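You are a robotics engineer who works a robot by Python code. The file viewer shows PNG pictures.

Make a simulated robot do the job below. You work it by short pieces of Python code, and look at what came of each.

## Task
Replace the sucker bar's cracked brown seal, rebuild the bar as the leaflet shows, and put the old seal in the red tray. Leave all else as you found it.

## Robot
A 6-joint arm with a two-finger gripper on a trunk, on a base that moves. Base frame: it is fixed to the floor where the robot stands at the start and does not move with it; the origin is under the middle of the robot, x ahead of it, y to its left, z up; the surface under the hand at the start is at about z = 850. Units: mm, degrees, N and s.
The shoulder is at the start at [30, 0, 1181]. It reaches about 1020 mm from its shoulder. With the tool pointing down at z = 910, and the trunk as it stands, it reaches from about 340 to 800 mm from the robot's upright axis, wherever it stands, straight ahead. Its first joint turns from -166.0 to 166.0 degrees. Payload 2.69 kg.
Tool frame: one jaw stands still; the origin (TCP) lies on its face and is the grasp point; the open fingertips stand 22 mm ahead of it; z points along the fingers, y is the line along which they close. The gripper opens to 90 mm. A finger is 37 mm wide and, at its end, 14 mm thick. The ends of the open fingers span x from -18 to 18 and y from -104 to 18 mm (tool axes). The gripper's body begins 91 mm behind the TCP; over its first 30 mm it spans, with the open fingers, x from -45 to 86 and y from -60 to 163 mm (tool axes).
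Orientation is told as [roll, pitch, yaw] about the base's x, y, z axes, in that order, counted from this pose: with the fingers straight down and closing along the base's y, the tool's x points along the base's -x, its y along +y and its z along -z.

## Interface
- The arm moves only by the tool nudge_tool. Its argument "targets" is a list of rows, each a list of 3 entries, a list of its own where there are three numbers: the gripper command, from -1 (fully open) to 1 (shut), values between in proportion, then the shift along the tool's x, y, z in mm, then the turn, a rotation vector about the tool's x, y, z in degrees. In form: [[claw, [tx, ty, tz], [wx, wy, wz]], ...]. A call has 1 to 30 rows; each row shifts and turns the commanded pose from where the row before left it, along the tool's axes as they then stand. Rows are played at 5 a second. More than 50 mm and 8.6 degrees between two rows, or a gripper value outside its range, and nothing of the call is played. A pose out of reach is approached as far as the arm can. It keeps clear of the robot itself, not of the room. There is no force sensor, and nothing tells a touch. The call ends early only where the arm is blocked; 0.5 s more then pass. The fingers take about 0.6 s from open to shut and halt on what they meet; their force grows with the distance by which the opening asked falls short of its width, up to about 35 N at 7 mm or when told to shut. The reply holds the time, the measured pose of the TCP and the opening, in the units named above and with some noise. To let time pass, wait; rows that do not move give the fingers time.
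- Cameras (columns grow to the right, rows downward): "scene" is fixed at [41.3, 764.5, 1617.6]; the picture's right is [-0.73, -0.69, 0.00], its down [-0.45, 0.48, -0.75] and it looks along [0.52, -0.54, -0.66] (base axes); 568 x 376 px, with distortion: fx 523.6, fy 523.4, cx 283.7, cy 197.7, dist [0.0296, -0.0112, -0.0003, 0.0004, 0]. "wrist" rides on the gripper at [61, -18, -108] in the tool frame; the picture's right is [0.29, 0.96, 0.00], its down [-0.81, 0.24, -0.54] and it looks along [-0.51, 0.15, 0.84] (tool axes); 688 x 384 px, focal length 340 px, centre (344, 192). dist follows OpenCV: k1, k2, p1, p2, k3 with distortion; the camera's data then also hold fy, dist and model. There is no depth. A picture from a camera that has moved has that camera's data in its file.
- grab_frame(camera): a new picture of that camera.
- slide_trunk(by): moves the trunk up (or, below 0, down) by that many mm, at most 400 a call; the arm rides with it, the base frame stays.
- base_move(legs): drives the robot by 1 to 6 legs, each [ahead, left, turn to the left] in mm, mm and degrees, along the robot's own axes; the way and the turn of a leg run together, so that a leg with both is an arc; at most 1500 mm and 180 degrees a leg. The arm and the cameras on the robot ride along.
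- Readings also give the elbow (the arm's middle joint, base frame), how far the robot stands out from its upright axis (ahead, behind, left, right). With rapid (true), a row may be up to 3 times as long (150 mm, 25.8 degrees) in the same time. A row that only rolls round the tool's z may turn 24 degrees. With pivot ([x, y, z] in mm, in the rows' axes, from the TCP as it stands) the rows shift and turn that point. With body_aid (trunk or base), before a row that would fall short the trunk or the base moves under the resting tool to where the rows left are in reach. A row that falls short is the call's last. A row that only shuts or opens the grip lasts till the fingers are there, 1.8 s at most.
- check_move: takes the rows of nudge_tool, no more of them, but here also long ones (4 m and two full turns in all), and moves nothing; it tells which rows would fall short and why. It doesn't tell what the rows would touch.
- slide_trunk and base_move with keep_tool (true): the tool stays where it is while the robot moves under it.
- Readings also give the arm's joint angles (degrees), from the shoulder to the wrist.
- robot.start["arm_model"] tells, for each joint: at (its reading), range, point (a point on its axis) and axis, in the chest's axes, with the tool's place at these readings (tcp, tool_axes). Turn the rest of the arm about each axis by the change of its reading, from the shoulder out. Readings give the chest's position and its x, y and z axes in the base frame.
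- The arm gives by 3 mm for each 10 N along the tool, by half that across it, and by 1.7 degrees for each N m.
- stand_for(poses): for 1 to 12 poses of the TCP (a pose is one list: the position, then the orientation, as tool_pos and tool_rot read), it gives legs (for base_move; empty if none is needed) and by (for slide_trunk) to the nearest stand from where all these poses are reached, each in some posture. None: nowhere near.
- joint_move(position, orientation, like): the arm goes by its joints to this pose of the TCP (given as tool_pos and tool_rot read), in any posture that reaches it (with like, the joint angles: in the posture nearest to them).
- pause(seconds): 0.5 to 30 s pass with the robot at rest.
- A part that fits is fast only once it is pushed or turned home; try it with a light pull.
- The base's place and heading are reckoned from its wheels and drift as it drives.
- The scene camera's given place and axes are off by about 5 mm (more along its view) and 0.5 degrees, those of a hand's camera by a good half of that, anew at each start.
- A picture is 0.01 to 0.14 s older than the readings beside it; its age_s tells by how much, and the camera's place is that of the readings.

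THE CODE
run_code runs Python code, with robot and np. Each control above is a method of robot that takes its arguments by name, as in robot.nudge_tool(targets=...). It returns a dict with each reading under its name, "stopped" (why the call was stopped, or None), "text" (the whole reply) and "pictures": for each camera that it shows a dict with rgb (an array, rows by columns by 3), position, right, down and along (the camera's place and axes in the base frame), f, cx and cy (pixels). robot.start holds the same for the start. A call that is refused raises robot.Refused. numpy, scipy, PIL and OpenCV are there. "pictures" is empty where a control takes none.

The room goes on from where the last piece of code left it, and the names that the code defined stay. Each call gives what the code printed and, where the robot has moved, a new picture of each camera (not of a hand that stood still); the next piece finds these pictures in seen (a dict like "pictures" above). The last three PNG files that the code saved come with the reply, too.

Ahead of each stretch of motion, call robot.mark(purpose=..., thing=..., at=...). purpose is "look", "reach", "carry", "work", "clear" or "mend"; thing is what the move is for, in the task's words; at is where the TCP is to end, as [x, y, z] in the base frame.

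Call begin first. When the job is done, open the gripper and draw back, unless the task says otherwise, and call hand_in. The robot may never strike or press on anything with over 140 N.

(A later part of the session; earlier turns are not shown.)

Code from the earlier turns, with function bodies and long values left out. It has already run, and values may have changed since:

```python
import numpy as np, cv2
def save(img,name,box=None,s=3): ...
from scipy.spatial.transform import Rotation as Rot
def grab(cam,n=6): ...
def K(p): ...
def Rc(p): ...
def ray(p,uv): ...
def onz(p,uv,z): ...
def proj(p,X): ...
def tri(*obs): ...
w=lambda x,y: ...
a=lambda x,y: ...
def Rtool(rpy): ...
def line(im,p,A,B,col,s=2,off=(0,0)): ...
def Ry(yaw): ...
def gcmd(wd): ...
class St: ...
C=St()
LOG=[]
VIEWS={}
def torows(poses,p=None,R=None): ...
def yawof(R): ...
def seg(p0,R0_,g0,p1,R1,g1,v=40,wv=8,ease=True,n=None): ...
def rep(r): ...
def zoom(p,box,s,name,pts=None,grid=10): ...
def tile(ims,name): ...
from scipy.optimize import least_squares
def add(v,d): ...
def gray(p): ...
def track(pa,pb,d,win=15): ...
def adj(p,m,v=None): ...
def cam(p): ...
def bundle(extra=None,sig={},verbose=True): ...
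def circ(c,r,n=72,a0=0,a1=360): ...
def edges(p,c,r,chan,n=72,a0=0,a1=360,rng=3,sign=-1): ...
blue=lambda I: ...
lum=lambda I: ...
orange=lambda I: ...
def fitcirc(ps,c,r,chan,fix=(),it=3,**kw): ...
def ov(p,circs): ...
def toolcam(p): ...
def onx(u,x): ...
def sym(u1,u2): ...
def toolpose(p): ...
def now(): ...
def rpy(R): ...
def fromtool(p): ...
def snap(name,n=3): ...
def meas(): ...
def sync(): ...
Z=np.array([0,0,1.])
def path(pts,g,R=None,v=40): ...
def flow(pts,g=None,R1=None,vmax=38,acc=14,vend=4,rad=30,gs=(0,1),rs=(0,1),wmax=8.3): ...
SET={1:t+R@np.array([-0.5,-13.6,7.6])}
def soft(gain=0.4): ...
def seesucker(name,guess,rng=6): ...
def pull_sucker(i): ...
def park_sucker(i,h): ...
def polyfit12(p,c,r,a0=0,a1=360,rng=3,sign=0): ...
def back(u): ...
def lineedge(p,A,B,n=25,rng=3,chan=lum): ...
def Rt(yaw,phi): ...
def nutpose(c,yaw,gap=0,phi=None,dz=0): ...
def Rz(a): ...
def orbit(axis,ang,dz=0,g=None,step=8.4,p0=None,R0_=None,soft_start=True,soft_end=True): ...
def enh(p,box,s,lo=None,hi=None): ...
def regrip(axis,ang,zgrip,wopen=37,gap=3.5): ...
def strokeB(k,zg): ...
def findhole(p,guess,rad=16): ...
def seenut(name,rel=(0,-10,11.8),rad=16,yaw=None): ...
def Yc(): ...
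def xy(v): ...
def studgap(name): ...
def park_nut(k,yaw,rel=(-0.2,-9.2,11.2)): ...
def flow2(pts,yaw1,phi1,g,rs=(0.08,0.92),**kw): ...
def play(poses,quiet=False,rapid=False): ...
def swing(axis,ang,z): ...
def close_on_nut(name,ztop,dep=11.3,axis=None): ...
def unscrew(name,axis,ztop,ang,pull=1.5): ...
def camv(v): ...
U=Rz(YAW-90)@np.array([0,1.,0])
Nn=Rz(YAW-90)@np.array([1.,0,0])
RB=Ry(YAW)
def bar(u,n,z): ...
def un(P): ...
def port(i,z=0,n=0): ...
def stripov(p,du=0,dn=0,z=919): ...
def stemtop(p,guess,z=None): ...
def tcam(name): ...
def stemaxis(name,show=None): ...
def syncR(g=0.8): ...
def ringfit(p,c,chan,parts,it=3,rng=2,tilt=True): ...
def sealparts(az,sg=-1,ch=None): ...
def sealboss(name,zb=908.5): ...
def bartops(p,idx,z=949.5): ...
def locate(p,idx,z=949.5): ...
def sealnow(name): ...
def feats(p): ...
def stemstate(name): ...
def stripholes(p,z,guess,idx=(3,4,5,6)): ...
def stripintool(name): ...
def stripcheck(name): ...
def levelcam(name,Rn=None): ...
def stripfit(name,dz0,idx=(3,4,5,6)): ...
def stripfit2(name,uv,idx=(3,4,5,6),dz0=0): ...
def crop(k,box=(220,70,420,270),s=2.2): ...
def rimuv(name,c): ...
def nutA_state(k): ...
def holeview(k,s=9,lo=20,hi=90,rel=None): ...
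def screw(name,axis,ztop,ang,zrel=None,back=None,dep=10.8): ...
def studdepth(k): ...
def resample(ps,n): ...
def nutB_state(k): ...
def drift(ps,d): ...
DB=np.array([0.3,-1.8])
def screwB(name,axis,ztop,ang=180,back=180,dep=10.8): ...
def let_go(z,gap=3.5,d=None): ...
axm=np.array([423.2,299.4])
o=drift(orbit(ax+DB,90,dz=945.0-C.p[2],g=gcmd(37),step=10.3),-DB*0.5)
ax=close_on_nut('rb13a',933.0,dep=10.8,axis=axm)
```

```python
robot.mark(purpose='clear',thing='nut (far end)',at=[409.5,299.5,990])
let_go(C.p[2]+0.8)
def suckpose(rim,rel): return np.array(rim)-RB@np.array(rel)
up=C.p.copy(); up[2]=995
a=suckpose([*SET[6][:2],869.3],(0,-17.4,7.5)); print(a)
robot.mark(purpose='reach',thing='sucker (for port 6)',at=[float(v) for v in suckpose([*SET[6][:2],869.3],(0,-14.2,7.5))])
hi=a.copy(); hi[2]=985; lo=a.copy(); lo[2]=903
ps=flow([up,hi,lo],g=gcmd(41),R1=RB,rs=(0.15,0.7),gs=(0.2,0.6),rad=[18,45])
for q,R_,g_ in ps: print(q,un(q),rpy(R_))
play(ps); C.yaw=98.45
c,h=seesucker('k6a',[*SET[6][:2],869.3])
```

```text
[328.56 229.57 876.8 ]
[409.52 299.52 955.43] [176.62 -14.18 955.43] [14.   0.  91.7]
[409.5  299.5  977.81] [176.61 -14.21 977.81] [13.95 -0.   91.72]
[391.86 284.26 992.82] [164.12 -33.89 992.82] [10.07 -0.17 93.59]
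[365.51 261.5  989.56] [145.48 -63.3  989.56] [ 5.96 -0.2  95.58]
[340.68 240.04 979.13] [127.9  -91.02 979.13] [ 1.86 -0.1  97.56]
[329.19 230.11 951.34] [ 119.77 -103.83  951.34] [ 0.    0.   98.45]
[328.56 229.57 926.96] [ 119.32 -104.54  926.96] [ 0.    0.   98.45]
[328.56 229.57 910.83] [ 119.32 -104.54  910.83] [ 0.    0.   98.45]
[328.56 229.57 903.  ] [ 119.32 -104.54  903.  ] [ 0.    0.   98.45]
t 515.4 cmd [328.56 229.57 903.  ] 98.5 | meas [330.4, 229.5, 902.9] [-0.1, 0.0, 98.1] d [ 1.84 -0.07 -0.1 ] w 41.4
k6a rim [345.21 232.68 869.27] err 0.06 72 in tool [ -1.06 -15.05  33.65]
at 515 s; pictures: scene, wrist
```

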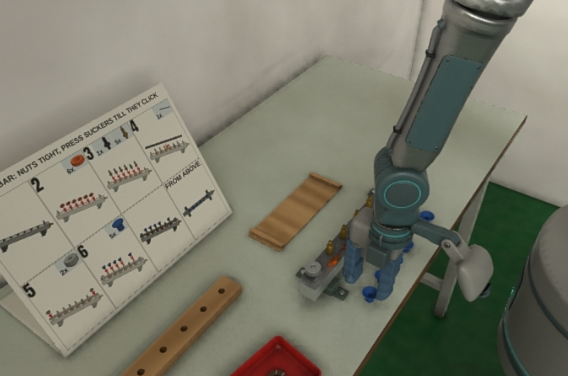

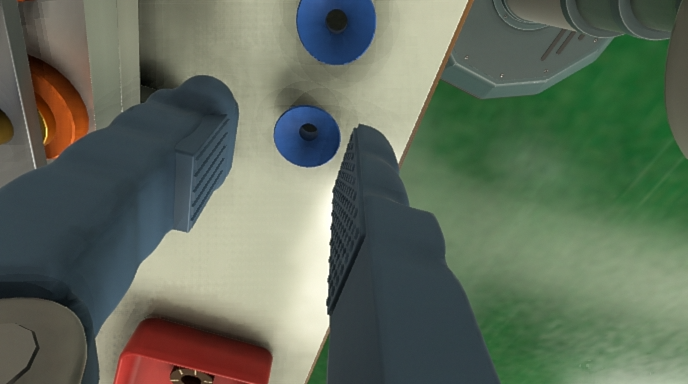

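```python
def pick_sucker(name,h,zc=None):
    rim=C.p+RB@h
    qa=suckpose(rim,(0,-17.3,7.4)); qb=suckpose(rim,(0,-14.1,7.4))
    if zc is not None: qa[2]=qb[2]=zc
    assert 875.3<qa[2]<878.5,qa
    q0=qa.copy(); q0[2]=C.p[2]-6
    ps=flow([q0,qa],g=gcmd(41),rad=3,vend=3)
    play(ps+[(qb,RB,gcmd(36)),(qb,RB,gcmd(20))]); assert 26.5<C.last['gripper_width']<29
    return seesucker(name,meas()[0]+RB@np.array([-0.3,-13.6,7.6]),rng=4)
c,h=pick_sucker('k6b',h)
tile([crop(k,(230,90,390,250),3.4) for k in ['s6x','k6b','g1c']],'a.png')
```

```text
t 517.3 cmd [329.35 230.76 876.75] 98.5 | meas [329.9, 230.8, 876.9] [-0.3, 0.0, 98.2] d [0.55 0.04 0.15] w 27.7
k6b rim [343.34 233.07 869.67] err 0.15 68 in tool [ -0.33 -13.59   7.3 ]
at 517 s; pictures: scene, wrist, a.png
```

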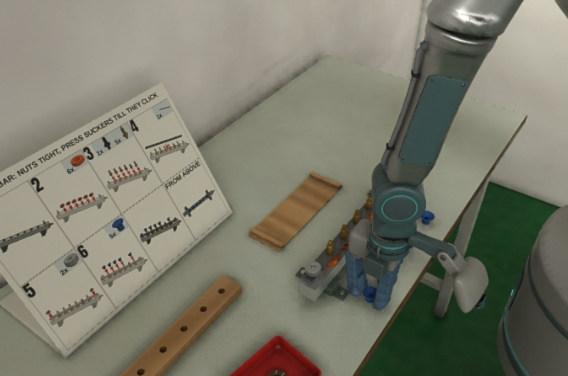

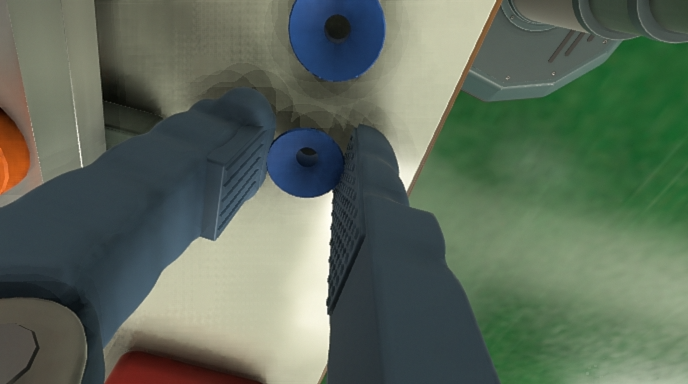

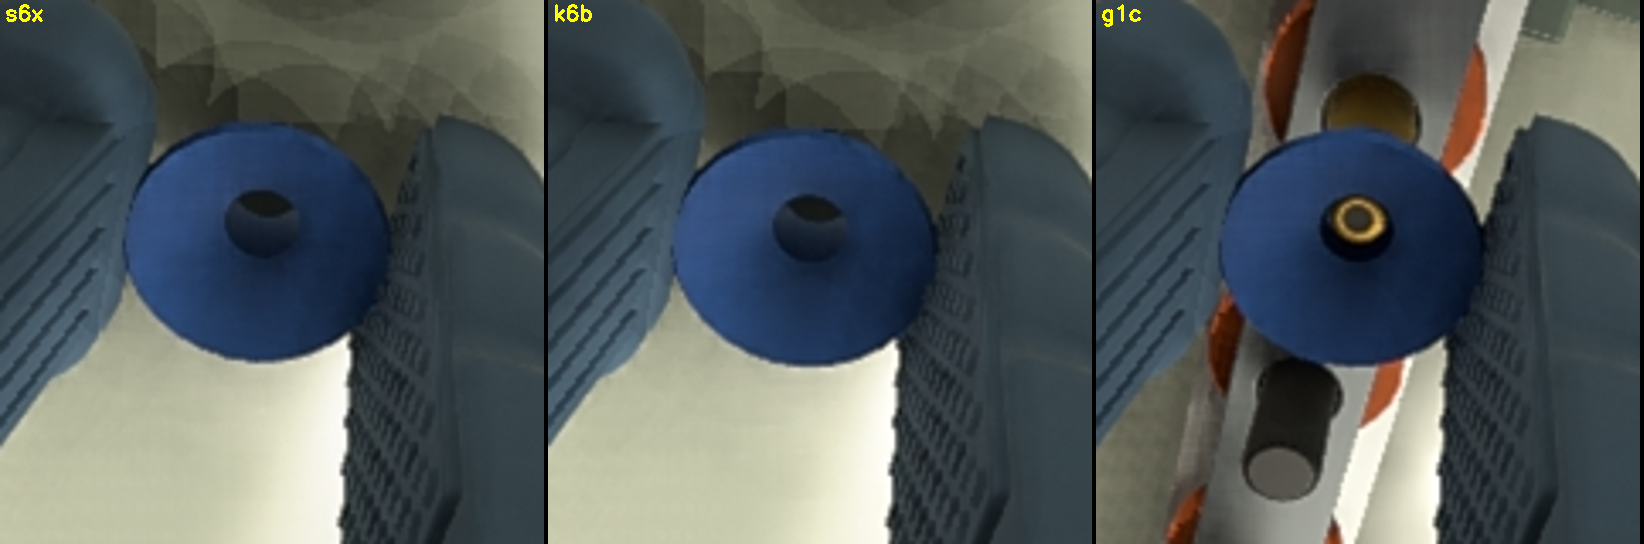

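```python
def carry_sucker(i,h,name,z=997,d=(0,0)):
    tg=suckpose(port(i,957.5),h)+xy(d); 
    robot.mark(purpose='carry',thing=f'sucker (for port {i})',at=[float(v) for v in tg])
    tg[2]=z; up=C.p.copy(); up[2]=965; mid=0.45*C.p+0.55*tg; mid[2]=z+4
    ps=flow([up,mid,tg],rad=[45,25])
    for q,R_,g_ in ps: print(un(q),end=' ')
    play(ps+ps[-1:])
    return seesucker(name,meas()[0]+RB@h,rng=4)
c,h=carry_sucker(6,h,'k6c',d=(-0.8,-0.5))
q=cam('k6c')
tile([zoom(VIEWS['k6c'],(240,40,380,220),5,None,pts=ov(q,[(port(6,949.5),1.85),(port(5,949.5),1.85)])),zoom(VIEWS['s6b'],(240,40,380,220),5,None)],'a.png')
```

```text
[ 120.39 -103.59  887.28] [ 120.39 -103.59  909.68] [ 120.36 -101.72  942.69] [120.2  -88.07 974.48] [119.88 -62.04 993.58] [119.59 -38.34 998.83] [119.39 -22.25 997.78] [119.29 -14.46 997.  ] t 519.3 cmd [417.67 242.77 997.  ] 98.5 | meas [418.7, 242.5, 996.9] [-0.1, -0.1, 98.0] d [ 1.03 -0.27 -0.1 ] w 27.7
k6c rim [431.95 245.32 988.64] err 0.12 68 in tool [ -0.94 -13.5    8.29]
at 519 s; pictures: scene, wrist, a.png
```

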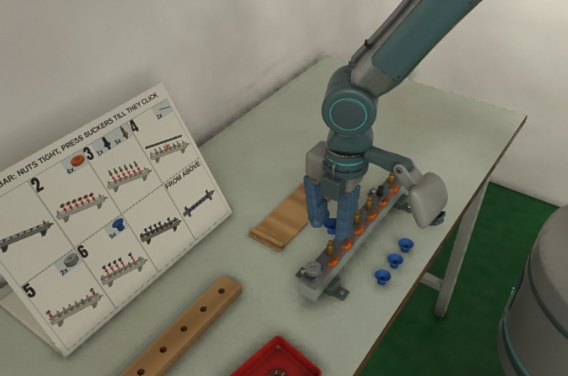

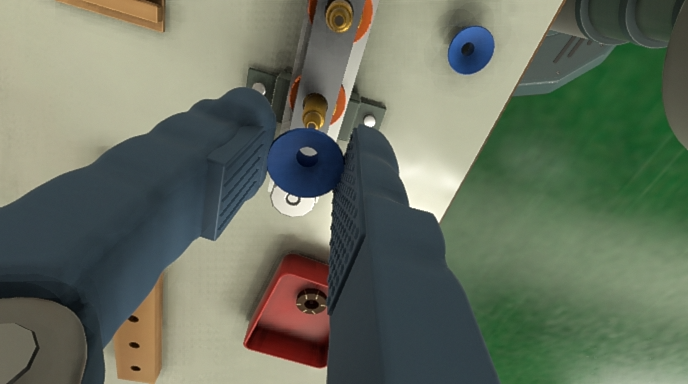

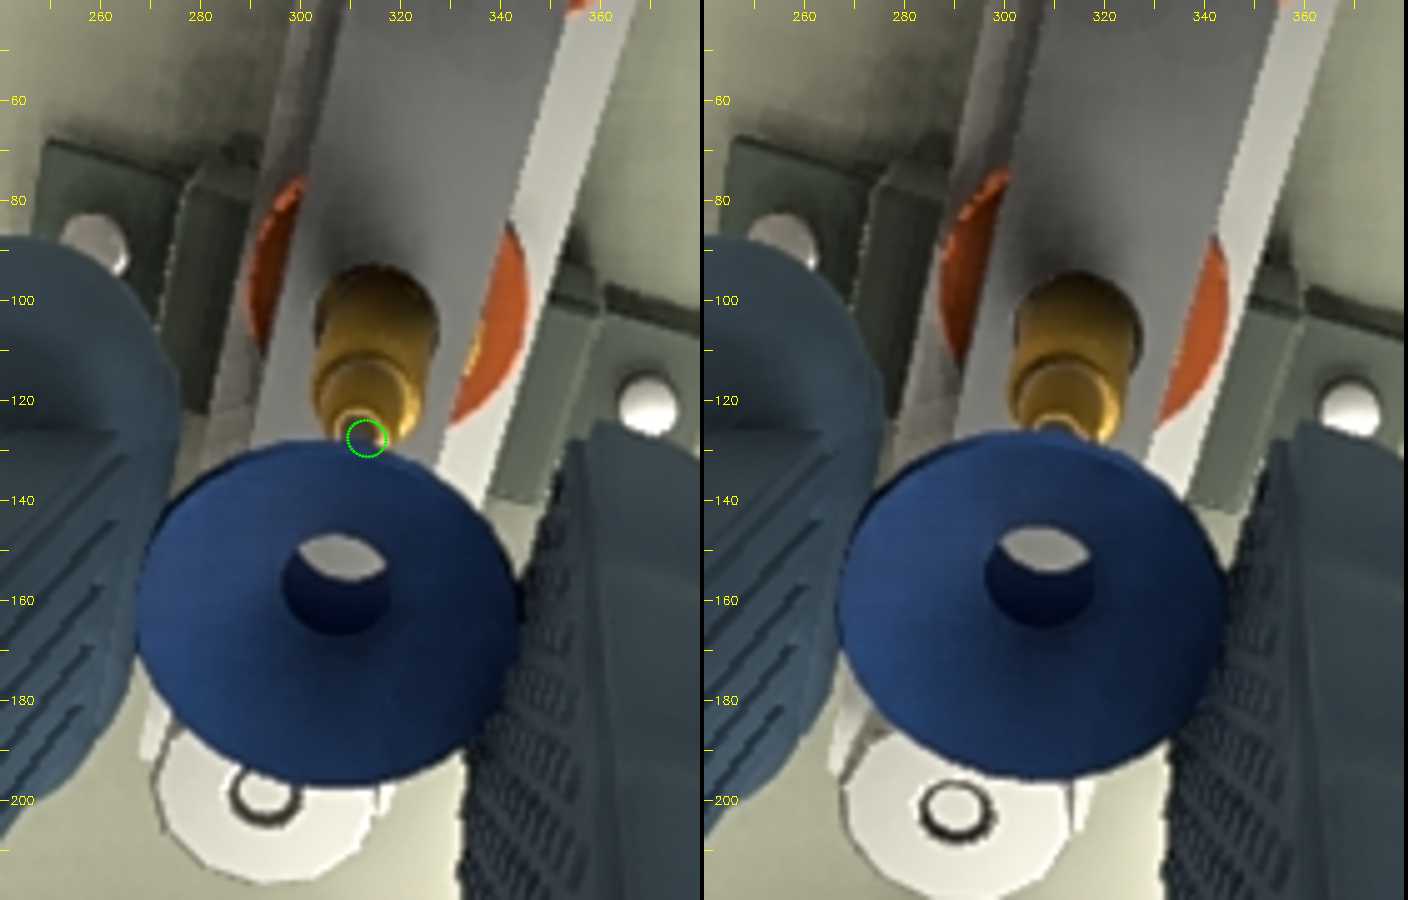

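```python
tg=C.p+np.array([0.7,0.3,0]); tg[2]=978.2
play(flow([tg],vend=3)+[(tg,RB,C.g)])
c,h=seesucker('k6d',meas()[0]+RB@h,rng=4)
q=cam('k6d')
tile([zoom(VIEWS['k6d'],(265,90,355,215),8,None,pts=ov(q,[(port(6,949.5),1.85),(c-Z*18.7,4.3)])),zoom(VIEWS['g1c'],(265,90,355,215),8,None)],'a.png')
```

```text
t 520.0 cmd [418.37 243.07 978.2 ] 98.5 | meas [419.2, 242.1, 976.5] [-0.2, -0.1, 98.0] d [ 0.83 -0.97 -1.7 ] w 27.7
k6d rim [432.43 244.97 968.51] err 0.2 67 in tool [ -0.99 -13.48   8.04]
at 520 s; pictures: scene, wrist, a.png
```

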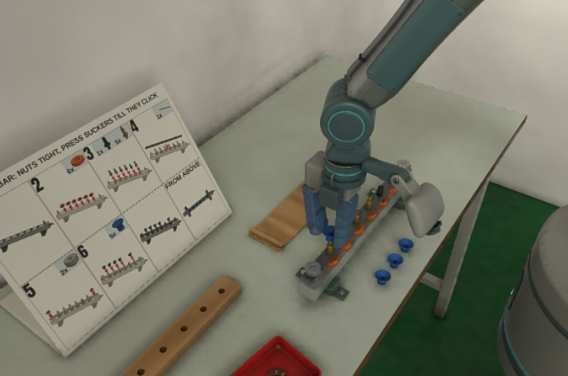

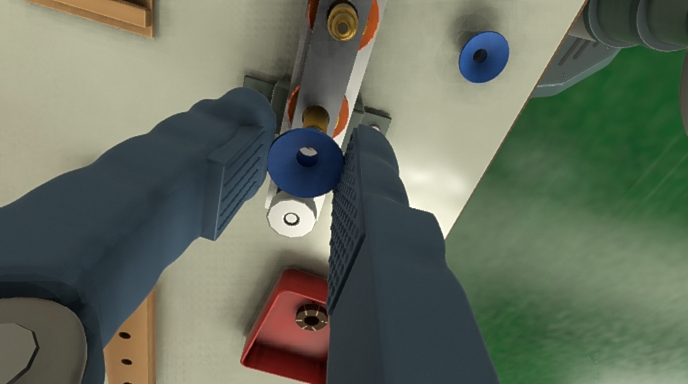

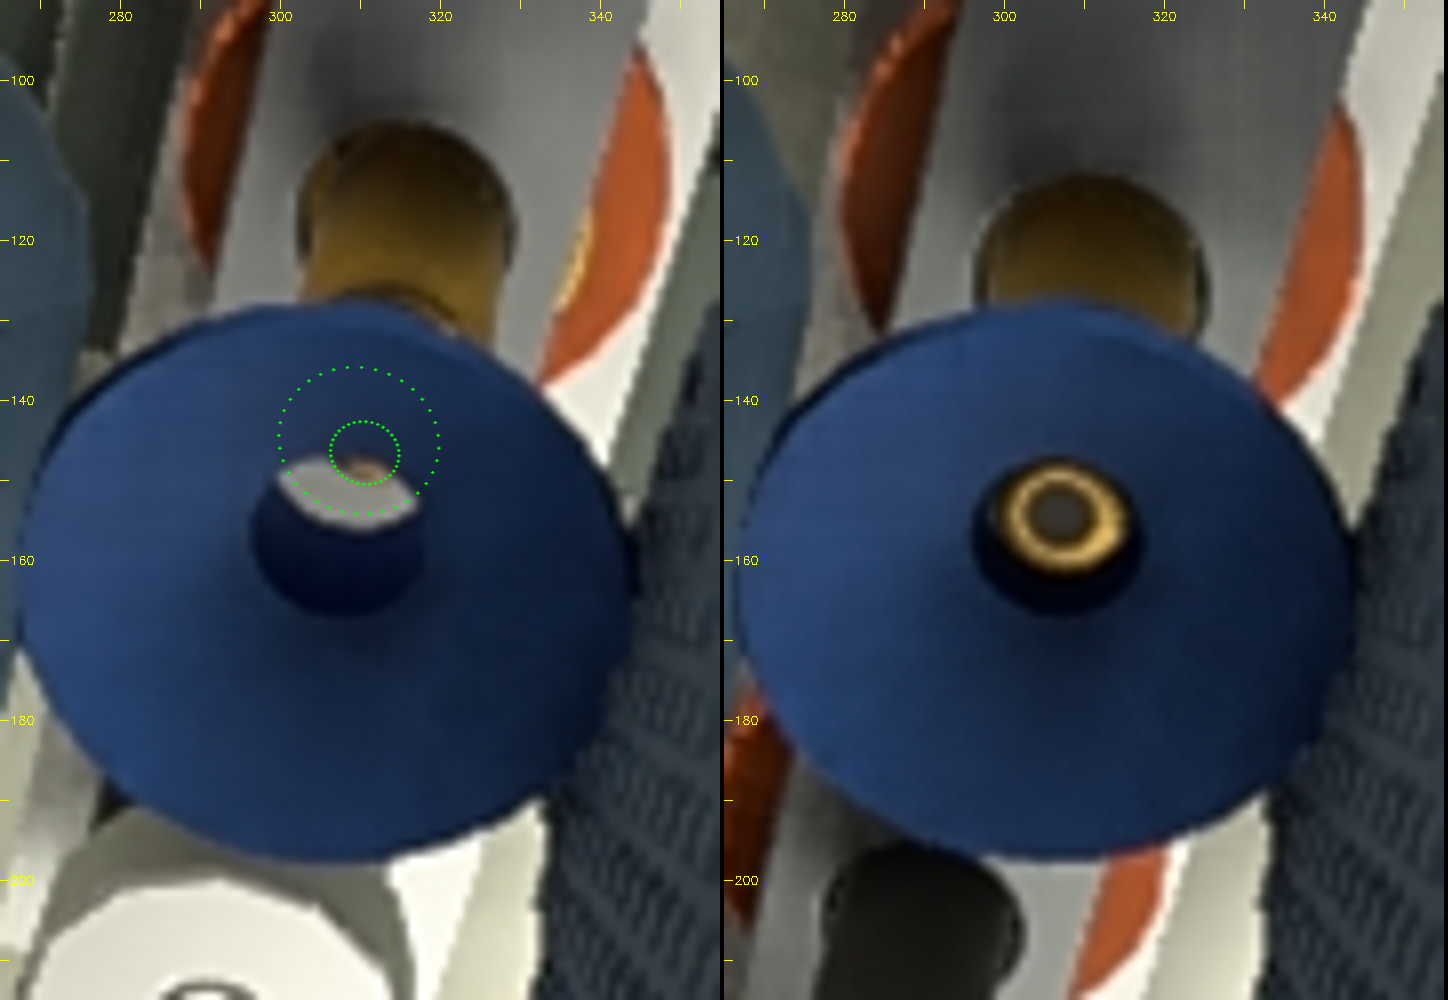

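```python
robot.mark(purpose='work',thing='sucker (port 6)',at=[418.3,242.7,965])
q0=C.p+RB@np.array([0.4,0.3,0.5])
def at_z(q,z): q=q.copy(); q[2]=z; return q
play([(at_z(q0,z),RB,C.g) for z in (977.5,974,970,966,962,959,959)])
c,h=seesucker('k6e',meas()[0]+RB@h,rng=4)
tile([zoom(VIEWS[k],(265,90,355,215),6,None) for k in ['k6e','g1c','s6a']],'a.png')
```

```text
t 521.5 cmd [418.13 242.63 959.  ] 98.5 | meas [418.3, 240.8, 970.1] [-0.8, -0.2, 98.0] d [ 0.17 -1.83 11.1 ] w 23.6
k6e rim [430.64 244.84 962.16] err 0.19 38 in tool [ -2.25 -12.67   8.12]
Traceback (most recent call last):
  File "code138", line 6, in <module>
    c,h=seesucker('k6e',meas()[0]+RB@h,rng=4)
        ~~~~~~~~~^^^^^^^^^^^^^^^^^^^^^^^^^^^^
  File "code23", line 8, in seesucker
    assert e<0.45 and n>55
           ^^^^^^^^^^^^^^^
AssertionError
at 522 s; pictures: scene, wrist
```

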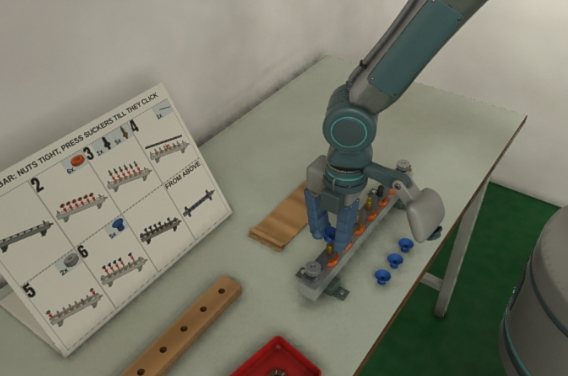

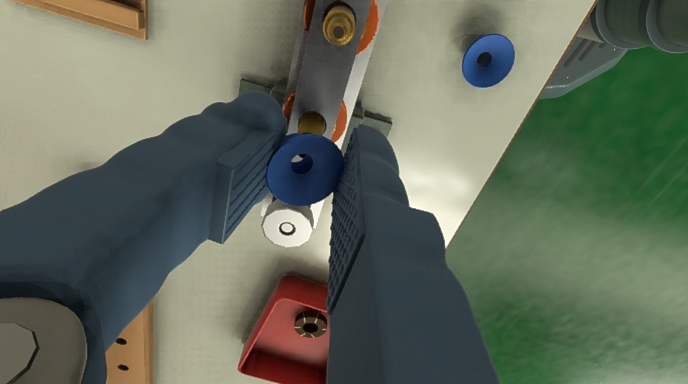

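```python
p=snap('k6e',10); s=grab('scene',10)
tile([zoom(VIEWS[k],(240,85,370,245),5.5,None) for k in ['k6d','k6e']],'a.png')
zoom(s,(295,195,375,285),10,'b.png')
```

```text
at 522 s; pictures: a.png, b.png
```

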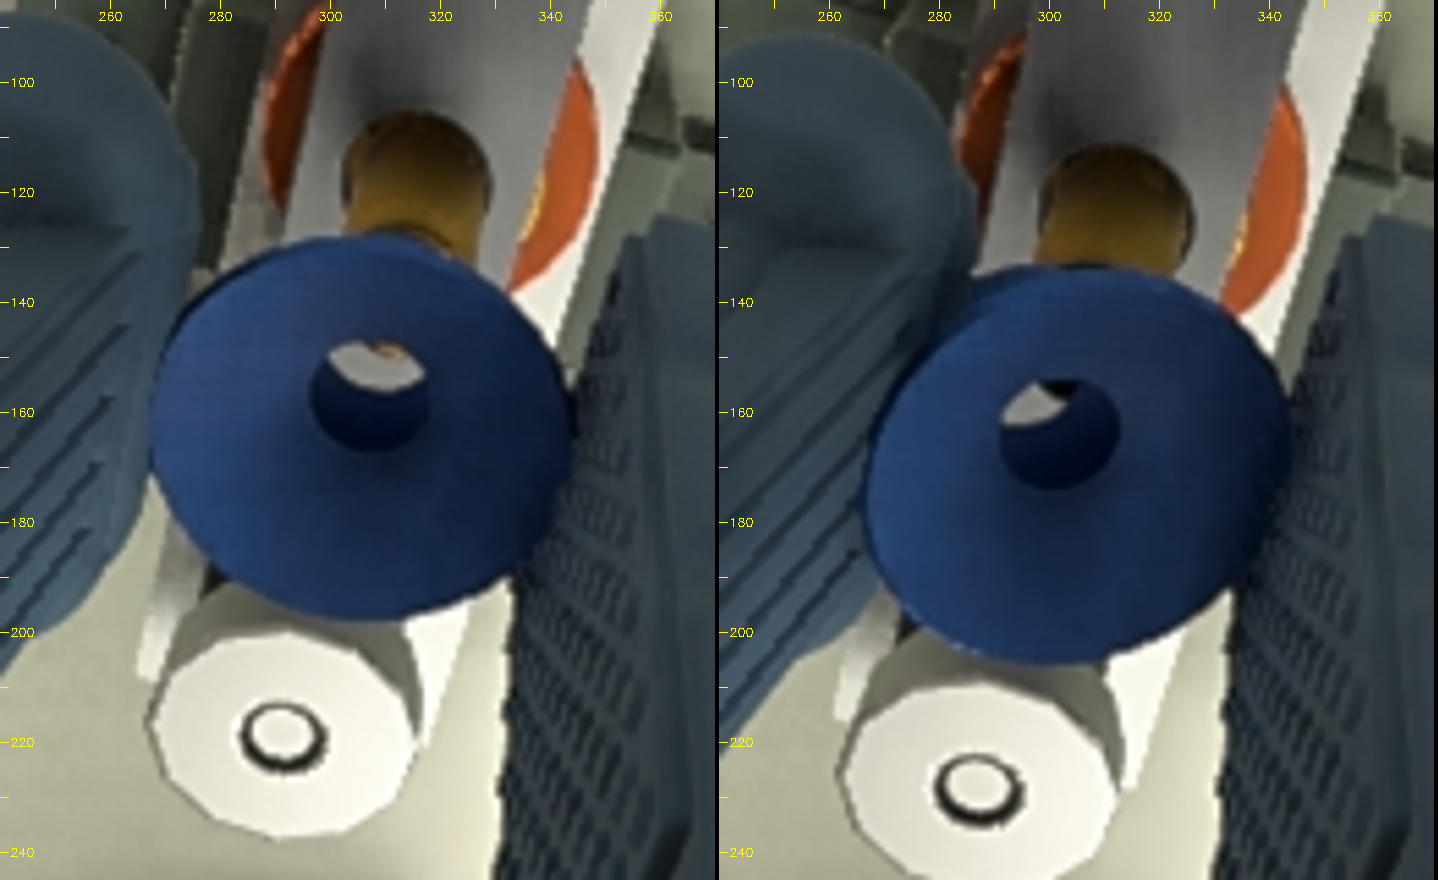

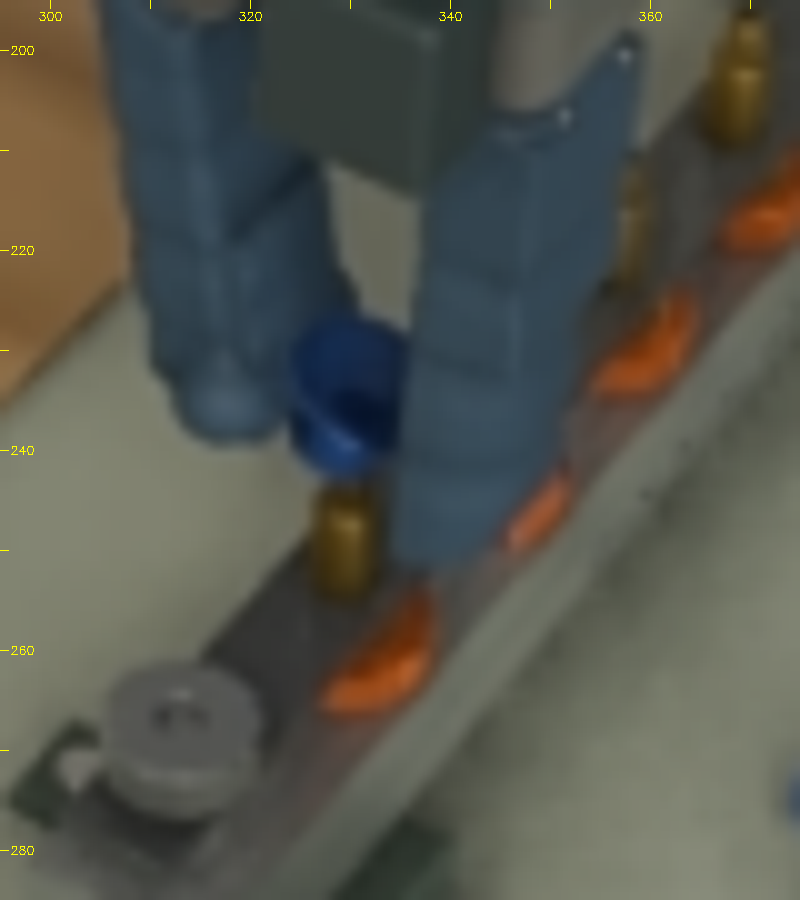

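```python
tile([enh(VIEWS[k],(280,135,330,185),14,0,90) for k in ['k6d','k6e']],'a.png')
```

```text
at 522 s; pictures: a.png
```

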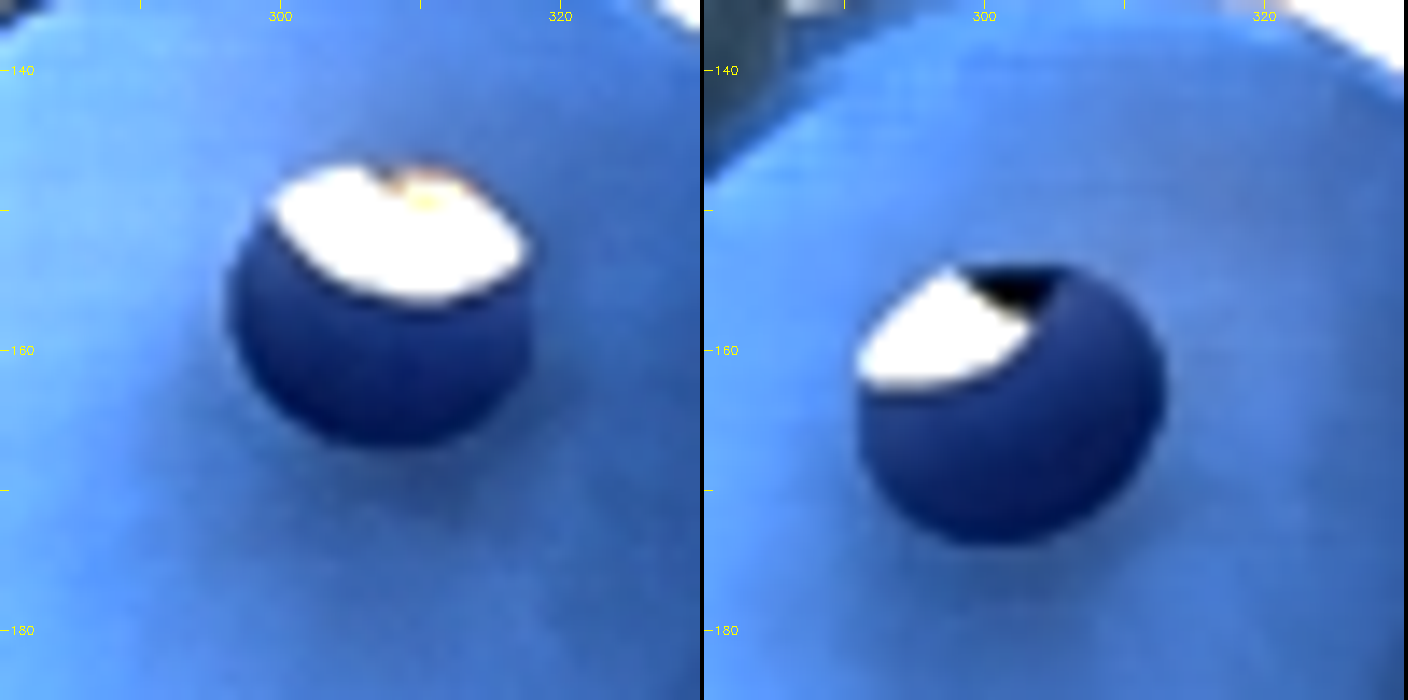

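```python
def ell(name,c,r,chan,**kw):
    q=cam(name); return fitcirc([q],c,r,chan,**kw)
# sucker model from the views in the hand
for k in ['l1','s3b','s4b','s5b','s6b','k6c','k6d','g1c']:
    q=cam(k); t=VIEWS[k]['tool_pos']; R=Rtool(VIEWS[k]['tool_rot'])
    x,e,n=fitcirc([q],t+R@np.array([-0.6,-13.5,7.8]),14.85,blue,fix='r',rng=3); c=x[:3]
    # upper opening: far half (dark bore against the cup), lower opening: far arc
    res=[]
    for dz,a0,a1,ch,sg in [(-6.5,20,180,lambda I:I[...,2]*3,1),(-6.5,230,330,lum,-1),(-17,60,140,lum,-1)]:
        try:
            E=edges(q,c+Z*dz,4.2,ch,n=24,a0=a0,a1=a1,rng=3,sign=sg); res.append(E)
        except Exception as ex: res.append(np.zeros((0,2)))
    Eu=np.vstack(res[:2]); El=res[2]
    def f(y): return [np.linalg.norm(onz(q,u,c[2]+y[0])[:2]-c[:2]-Nn[:2]*y[2])-y[1] for u in Eu]
    so=least_squares(f,[-6.5,4.2,0],loss='cauchy',f_scale=0.1)
    out=f'{k} rim {R.T@(c-t)} upper {so.x} {np.median(np.abs(so.fun)):.2f} {len(Eu)}'
    if len(El)>8:
        def f2(y): return [np.linalg.norm(onz(q,u,c[2]+y[0])[:2]-c[:2]-Nn[:2]*y[1])-so.x[1] for u in El]
        s2=least_squares(f2,[-17,0],loss='cauchy',f_scale=0.1); out+=f' lower {s2.x} {np.median(np.abs(s2.fun)):.2f} {len(El)}'
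    print(out)
q=cam('g1c'); print('tip in g1c',fitcirc([q],port(1,949.5),1.85,lum,fix='zr',rng=3.5,sign=1,n=24))
for k in ['s6b','k6c','k6d','k6e']:
    q=cam(k); print(k,'stem5',un(fitcirc([q],port(5,949.5),1.85,lum,fix='zr',rng=3.5,sign=1,n=24)[0][:3]),'stud',[un(v[:3]) if i==0 else v for i,v in enumerate(fitcirc([q],(424.2,299.8,932.5),3.0,lum,fix='zr',rng=3,sign=-1,n=24))])
```

```text
l1 rim [ -0.91 -13.61   7.96] upper [-6.93  4.45 -0.01] 0.04 48 lower [-17.45   0.35] 0.03 24
s3b rim [  0.03 -13.59   7.83] upper [-6.51  4.46 -0.03] 0.04 48 lower [-16.65   0.21] 0.02 24
s4b rim [ -1.47 -13.68   8.17] upper [-6.89  4.46 -0.01] 0.04 48 lower [-17.43   0.23] 0.04 24
s5b rim [ -0.33 -13.48   7.53] upper [-6.67  4.46 -0.06] 0.05 48 lower [-17.07   0.07] 0.04 24
s6b rim [ -0.1  -13.63   8.08] upper [-6.64  4.45  0.04] 0.05 48 lower [-17.07   0.32] 0.04 24
k6c rim [ -0.94 -13.5    8.29] upper [-6.7   4.48 -0.05] 0.04 48 lower [-17.02   0.06] 0.05 24
k6d rim [ -1.01 -13.47   8.07] upper [-7.04  4.47 -0.  ] 0.04 48 lower [-17.34   0.13] 0.04 24
g1c rim [ -1.   -13.64   8.17] upper [-6.03  4.06  0.11] 0.08 48 lower [-15.68  -0.3 ] 0.39 15
tip in g1c (array([466.84,   7.84, 949.5 ,   1.85]), 0.497584553179683, 20)
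s6b stem5 [ 72.58  -0.07 949.5 ] stud [array([175.8 ,   0.14, 932.5 ]), 0.07239722879845267, 24]
k6c stem5 [ 72.07   0.76 949.5 ] stud [array([174.57,   0.75, 932.5 ]), 0.08988144992906366, 24]
k6d stem5 [ 71.53  -0.34 949.5 ] stud [array([173.45,  -0.33, 932.5 ]), 0.057329962213372276, 24]
k6e stem5 [ 71.34   0.07 949.5 ] stud [array([174.62,   0.03, 932.5 ]), 0.05888666273475884, 24]
at 522 s; pictures: none, as the robot has not moved
```

```python
robot.mark(purpose='mend',thing='sucker (port 6), tilted in the grip',at=[418.1,242.6,994])
play([(at_z(C.p,z),RB,C.g) for z in (964,970,977,986,994,994)])
p=snap('k6f',5); q=cam('k6f'); t,R=meas()
def suckfit(name,c0,tilt0=(0,0),rng=3):
    p=cam(name); x=np.array([*c0,*tilt0],float)
    parts=[(14.85,0,0,360,-1,blue),(4.46,-6.75,20,180,1,lambda I:I[...,2]*3)]
    def frame(x):
        Rr=Rot.from_rotvec([x[3],x[4],0],degrees=True).as_matrix(); q=dict(p); q['position']=Rr.T@(p['position']-x[:3]); q['right'],q['down'],q['along']=(Rr.T@Rc(p)).T; return q
    for it in range(4):
        q=frame(x); E=[edges(q,(0,0,dz),r,ch,n=72 if r>10 else 30,a0=a0,a1=a1,rng=rng if it<2 else 2,sign=sg) for r,dz,a0,a1,sg,ch in parts]
        def f(y):
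            q=frame(y); return np.concatenate([[np.linalg.norm(onz(q,u,pt[1])[:2])-pt[0] for u in e] for pt,e in zip(parts,E)])
        so=least_squares(f,x,loss='cauchy',f_scale=0.15); x=so.x
    q=frame(x); pts=np.vstack([proj(q,circ((0,0,dz),r,36)) for r,dz in [(14.85,0),(4.46,-6.75),(4.46,-17.2)]])
    return x,float(np.median(np.abs(so.fun))),[len(e) for e in E],pts
tl=-U[:2]*20
x,e,n,pts=suckfit('k6f',t+R@np.array([-0.8,-12.8,3.5]),tl,rng=5); print(x,e,n,R.T@(x[:3]-t),'tilt about U,Nn',x[3:]@U[:2],x[3:]@Nn[:2])
zoom(VIEWS['k6f'],(240,85,370,245),5.5,'a.png',pts=pts)
```

```text
t 522.9 cmd [418.13 242.63 994.  ] 98.5 | meas [418.3, 242.7, 994.6] [-0.4, 0.0, 98.0] d [0.17 0.07 0.6 ] w 23.6
[430.64 245.64 991.41   6.38 -20.39] 0.06488923693490545 [55, 30] [ -1.2  -12.61   3.28] tilt about U,Nn -21.109514728230927 3.316121287155018
at 523 s; pictures: scene, wrist, a.png
```

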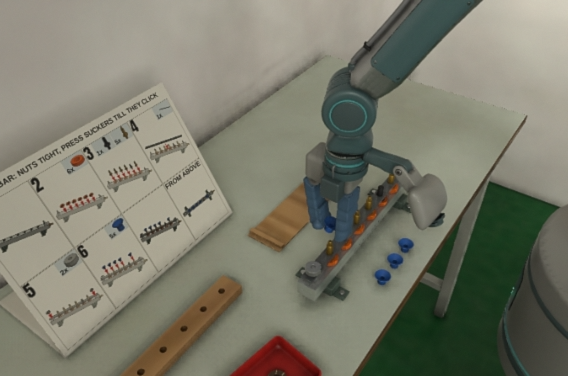

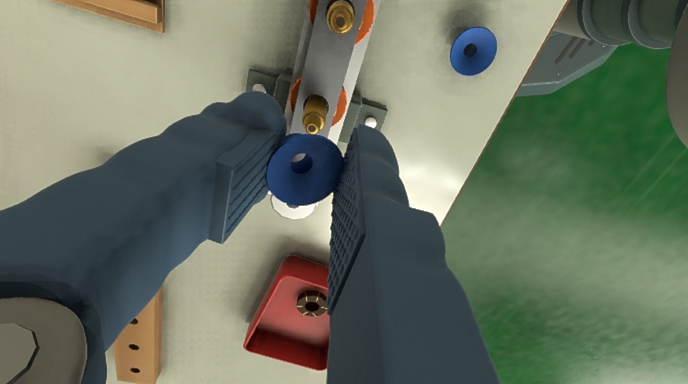

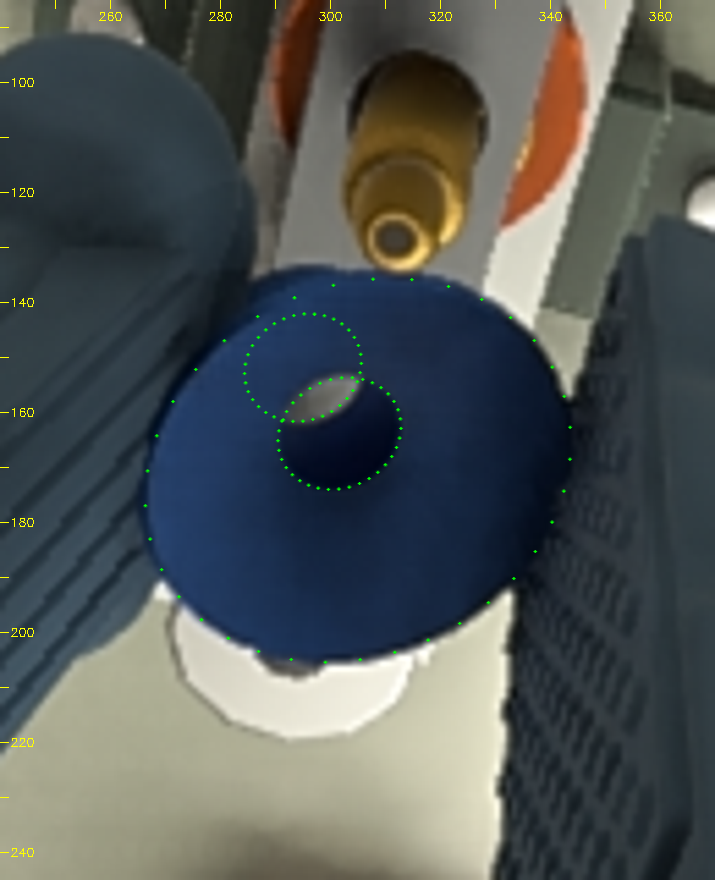

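```python
tg=xy(SET[6][:2])-Nn*15.5-U*1.0; tg[2]=876.3
robot.mark(purpose='mend',thing='sucker (port 6), set upright to grip anew',at=[float(v) for v in tg])
R10=Rt(98.45,10)
mid=0.45*tg+0.55*C.p; mid[2]=996
ps=flow([mid,at_z(tg,960),tg],R1=R10,rs=(0.1,0.7),rad=[25,40],vend=2.5)
for q,R_,g_ in ps: print(un(q),end=' ')
play(ps+[(tg,R10,C.g)],quiet=True)
q1=tg-Nn*2.2+Z*0.6
play([(tg,R10,gcmd(27)),(tg,R10,gcmd(31)),(tg-Nn*0.5+Z*0.3,Rt(98.45,8),gcmd(36)),(tg-Nn*1.5+Z*0.5,Rt(98.45,4),gcmd(41)),(q1,RB,gcmd(41))])
c,h=seesucker('k6g',[*SET[6][:2],869.3])
```

```text
[119.   -24.58 994.53] [118.8  -46.98 993.4 ] [118.55 -76.69 979.17] [118.37 -97.6  951.72] [ 118.32 -102.62  920.79] [ 118.32 -102.64  897.61] [ 118.32 -102.64  882.78] [ 118.32 -102.64  876.3 ] t 526.6 cmd [328.41 228.53 876.9 ] 98.5 | meas [330.5, 226.7, 876.6] [-0.5, 0.1, 98.1] d [ 2.09 -1.83 -0.3 ] w 40.3
k6g rim [347.79 231.33 868.84] err 0.08 72 in tool [ -2.16 -17.7    7.91]
at 527 s; pictures: scene, wrist
```

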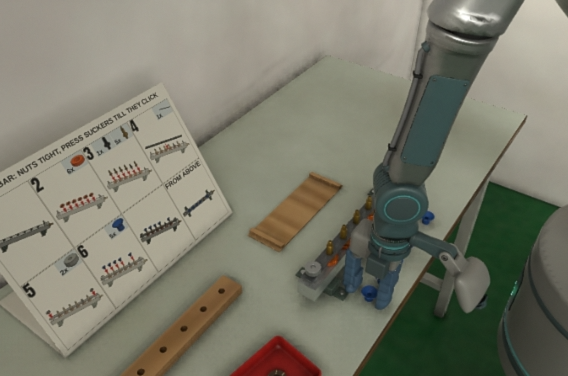

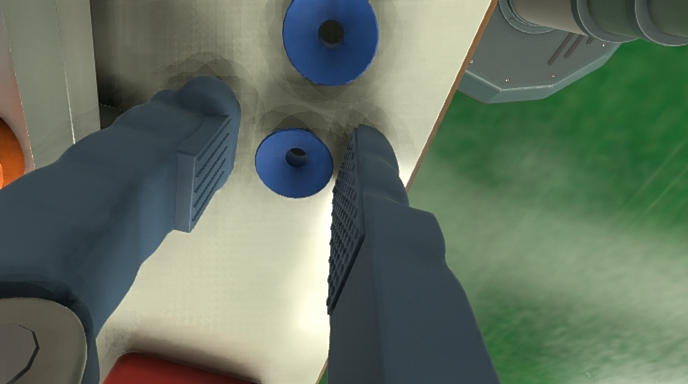

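```python
robot.mark(purpose='reach',thing='sucker (for port 6)',at=[331.8,231,876.8])
rim=C.p+RB@h; qb=suckpose(rim,(-0.3,-14.1,7.6)); print(qb)
play([(qb,RB,gcmd(36)),(qb,RB,gcmd(20))]); assert 26.5<C.last['gripper_width']<29
c,h=seesucker('k6h',meas()[0]+RB@np.array([-0.3,-13.6,7.6]),rng=4)
c,h=carry_sucker(6,np.array([-0.6,-13.55,7.8]),'k6i',z=1002,d=(-0.6,0.4))
def tipfit(q,g,r=1.85,sign=1,rng=3.5):
    x,e,n=fitcirc([q],g,r,lum,fix='zr',rng=rng,sign=sign,n=24); return x[:3],e,n
for k in ['k6f','k6i']:
    q=cam(k); o=[tipfit(q,port(5,949.5)),tipfit(q,port(6,949.5)),tipfit(q,(424.2,299.8,932.5),3.0,-1,3)]
    print(k,[(un(a)[:2],round(e,2),n) for a,e,n in o])
q=cam('k6i')
zoom(VIEWS['k6i'],(240,0,380,220),4.5,'a.png',pts=ov(q,[(o[0][0],1.85),(o[1][0],1.85),(o[2][0],3.0)]))
```

```text
[331.7  230.91 876.59]
t 527.5 cmd [331.7  230.91 876.59] 98.5 | meas [332.3, 229.8, 875.9] [-0.4, 0.2, 98.1] d [ 0.6  -1.11 -0.69] w 27.5
k6h rim [345.86 231.52 869.09] err 0.11 71 in tool [  0.18 -13.62   6.91]
[ 120.19 -101.24  887.23] [ 120.19 -101.24  909.87] [120.18 -99.37 943.18] [120.14 -86.44 975.59] [120.05 -61.81 997.03] [ 119.97  -38.22 1003.71] [ 119.91  -21.95 1002.8 ] [ 119.88  -14.08 1002.  ] t 529.5 cmd [ 417.95  243.41 1002.  ] 98.5 | meas [417.8, 242.2, 1002.6] [-0.1, 0.1, 98.3] d [-0.15 -1.21  0.6 ] w 27.5
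k6i rim [431.17 244.51 994.81] err 0.11 68 in tool [ -0.37 -13.55   7.82]
k6f [(array([72.28,  0.14]), 0.1, 21), (array([119.93,   0.44]), 0.05, 24), (array([176.35,   0.18]), nan, 0)]
k6i [(array([71.55, -0.26]), 0.08, 24), (array([119.15,  -0.1 ]), 0.08, 24), (array([174.07,  -0.64]), 0.09, 11)]
at 530 s; pictures: scene, wrist, a.png
```

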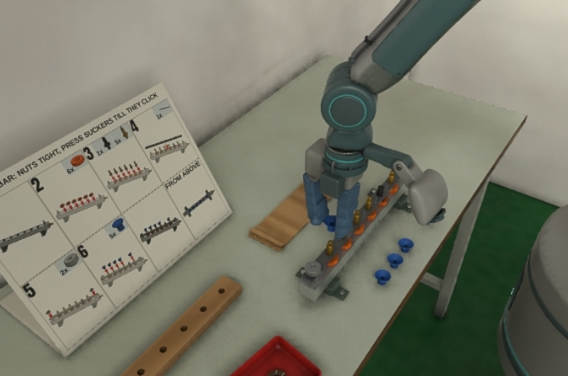

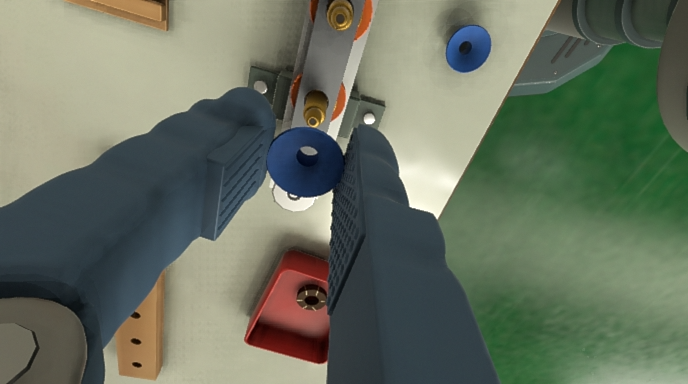

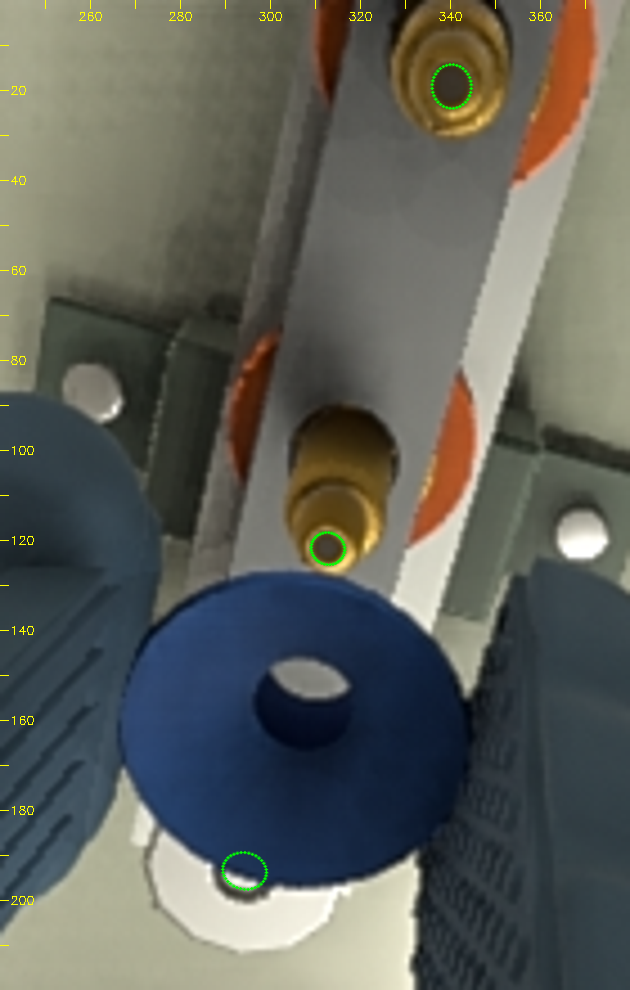

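```python
def suckfit3(name,c0):
    "rim, upper and lower mouth of the bore together"
    p=cam(name); x=np.array([*c0,0,0],float)
    parts=[(14.85,0,0,360,-1,blue,72),(4.46,-6.75,20,180,1,lambda I:I[...,2]*3,30),(4.46,-17.2,55,145,-1,lum,20)]
    def frame(x):
        Rr=Rot.from_rotvec([x[3],x[4],0],degrees=True).as_matrix(); q=dict(p); q['position']=Rr.T@(p['position']-x[:3]); q['right'],q['down'],q['along']=(Rr.T@Rc(p)).T; return q
    for it in range(3):
        q=frame(x); E=[edges(q,(0,0,dz),r,ch,n=n_,a0=a0,a1=a1,rng=2.5,sign=sg) for r,dz,a0,a1,sg,ch,n_ in parts]
        def f(y):
            q=frame(y); return np.concatenate([[np.linalg.norm(onz(q,u,pt[1])[:2])-pt[0] for u in e] for pt,e in zip(parts,E)])
        so=least_squares(f,x,loss='cauchy',f_scale=0.15); x=so.x
    mouth=x[:3]+Rot.from_rotvec([x[3],x[4],0],degrees=True).apply([0,0,-18.7])
    return x,mouth,float(np.median(np.abs(so.fun))),[len(e) for e in E]
def fix2(name,refs):
    "shift of the camera that puts the seen marks (point, radius, sign) on their places"
    q=cam(name); o=[tipfit(q,P,r,sg,3.5) for P,r,sg in refs]; uv=np.array([proj(q,a[0])[0] for a in o])
    def f(d):
        qq=dict(q); qq['position']=q['position']+d; return (proj(qq,[P for P,_,_ in refs])-uv).ravel()
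    so=least_squares(f,np.zeros(3)); return so.x,[(round(a[1],2),a[2]) for a in o],round(np.abs(so.fun).max(),2)
def offset(name,refs,tip,h):
    t=VIEWS[name]['tool_pos']; R=Rtool(VIEWS[name]['tool_rot'])
    d,q_,res=fix2(name,refs); x,m,e,n=suckfit3(name,t+R@h)
    v=tip-(m+d); vr=tip-(x[:3]+d)
    print(name,'shift',d,q_,res,'| tilt U,N',round(x[3:]@U[:2],1),round(x[3:]@Nn[:2],1),round(e,2),n,'| tip from mouth u,n,z',np.array([v@U,v@Nn,v[2]]),'from rim',np.array([vr@U,vr@Nn,vr[2]]))
    return v,vr
REF6=[(bar(72,0,949.5),1.85,1),(bar(175.3,0.05,932.5),3.0,-1)]; TIP6=bar(120,0.15,949.5)
for k in ['s6b','k6c','k6d']: offset(k,REF6,TIP6,np.array([-0.7,-13.5,8.0]))
robot.mark(purpose='carry',thing='sucker (for port 6)',at=[418.5,244,965])
tg=C.p+U*0.5+Nn*0.7; tg[2]=977.6
play(flow([tg],vend=3)+[(tg,RB,C.g)])
snap('k6j',6); v,vr=offset('k6j',REF6,TIP6,h)
tile([zoom(VIEWS[k],(285,130,335,180),12,None) for k in ['k6d','k6j']],'a.png')
```

```text
s6b shift [ 0.11 -0.58  0.13] [(0.12, 24), (0.07, 24)] 0.19 | tilt U,N -1.2 0.2 0.06 [67, 30, 20] | tip from mouth u,n,z [ -1.11   1.01 -15.16] from rim [ -1.06   1.39 -33.85]
k6c shift [-0.68 -0.3   1.36] [(0.13, 21), (0.09, 24)] 0.06 | tilt U,N -0.3 0.5 0.06 [68, 30, 20] | tip from mouth u,n,z [  0.24   0.79 -21.59] from rim [  0.39   0.88 -40.29]
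k6d shift [0.37 0.3  2.1 ] [(0.09, 20), (0.06, 24)] 0.05 | tilt U,N -0.6 0.6 0.1 [70, 30, 20] | tip from mouth u,n,z [ 0.59 -0.87 -2.59] from rim [  0.77  -0.68 -21.29]
t 530.5 cmd [418.57 244.01 977.6 ] 98.5 | meas [419.2, 243.3, 978.3] [-0.1, 0.1, 98.3] d [ 0.63 -0.71  0.7 ] w 27.5
k6j shift [-0.1  -0.04  0.01] [(0.11, 20), (0.13, 24)] 0.49 | tilt U,N 0.4 0.2 0.12 [71, 30, 20] | tip from mouth u,n,z [ 0.36 -0.33 -2.96] from rim [  0.43  -0.45 -21.66]
at 530 s; pictures: scene, wrist, a.png
```

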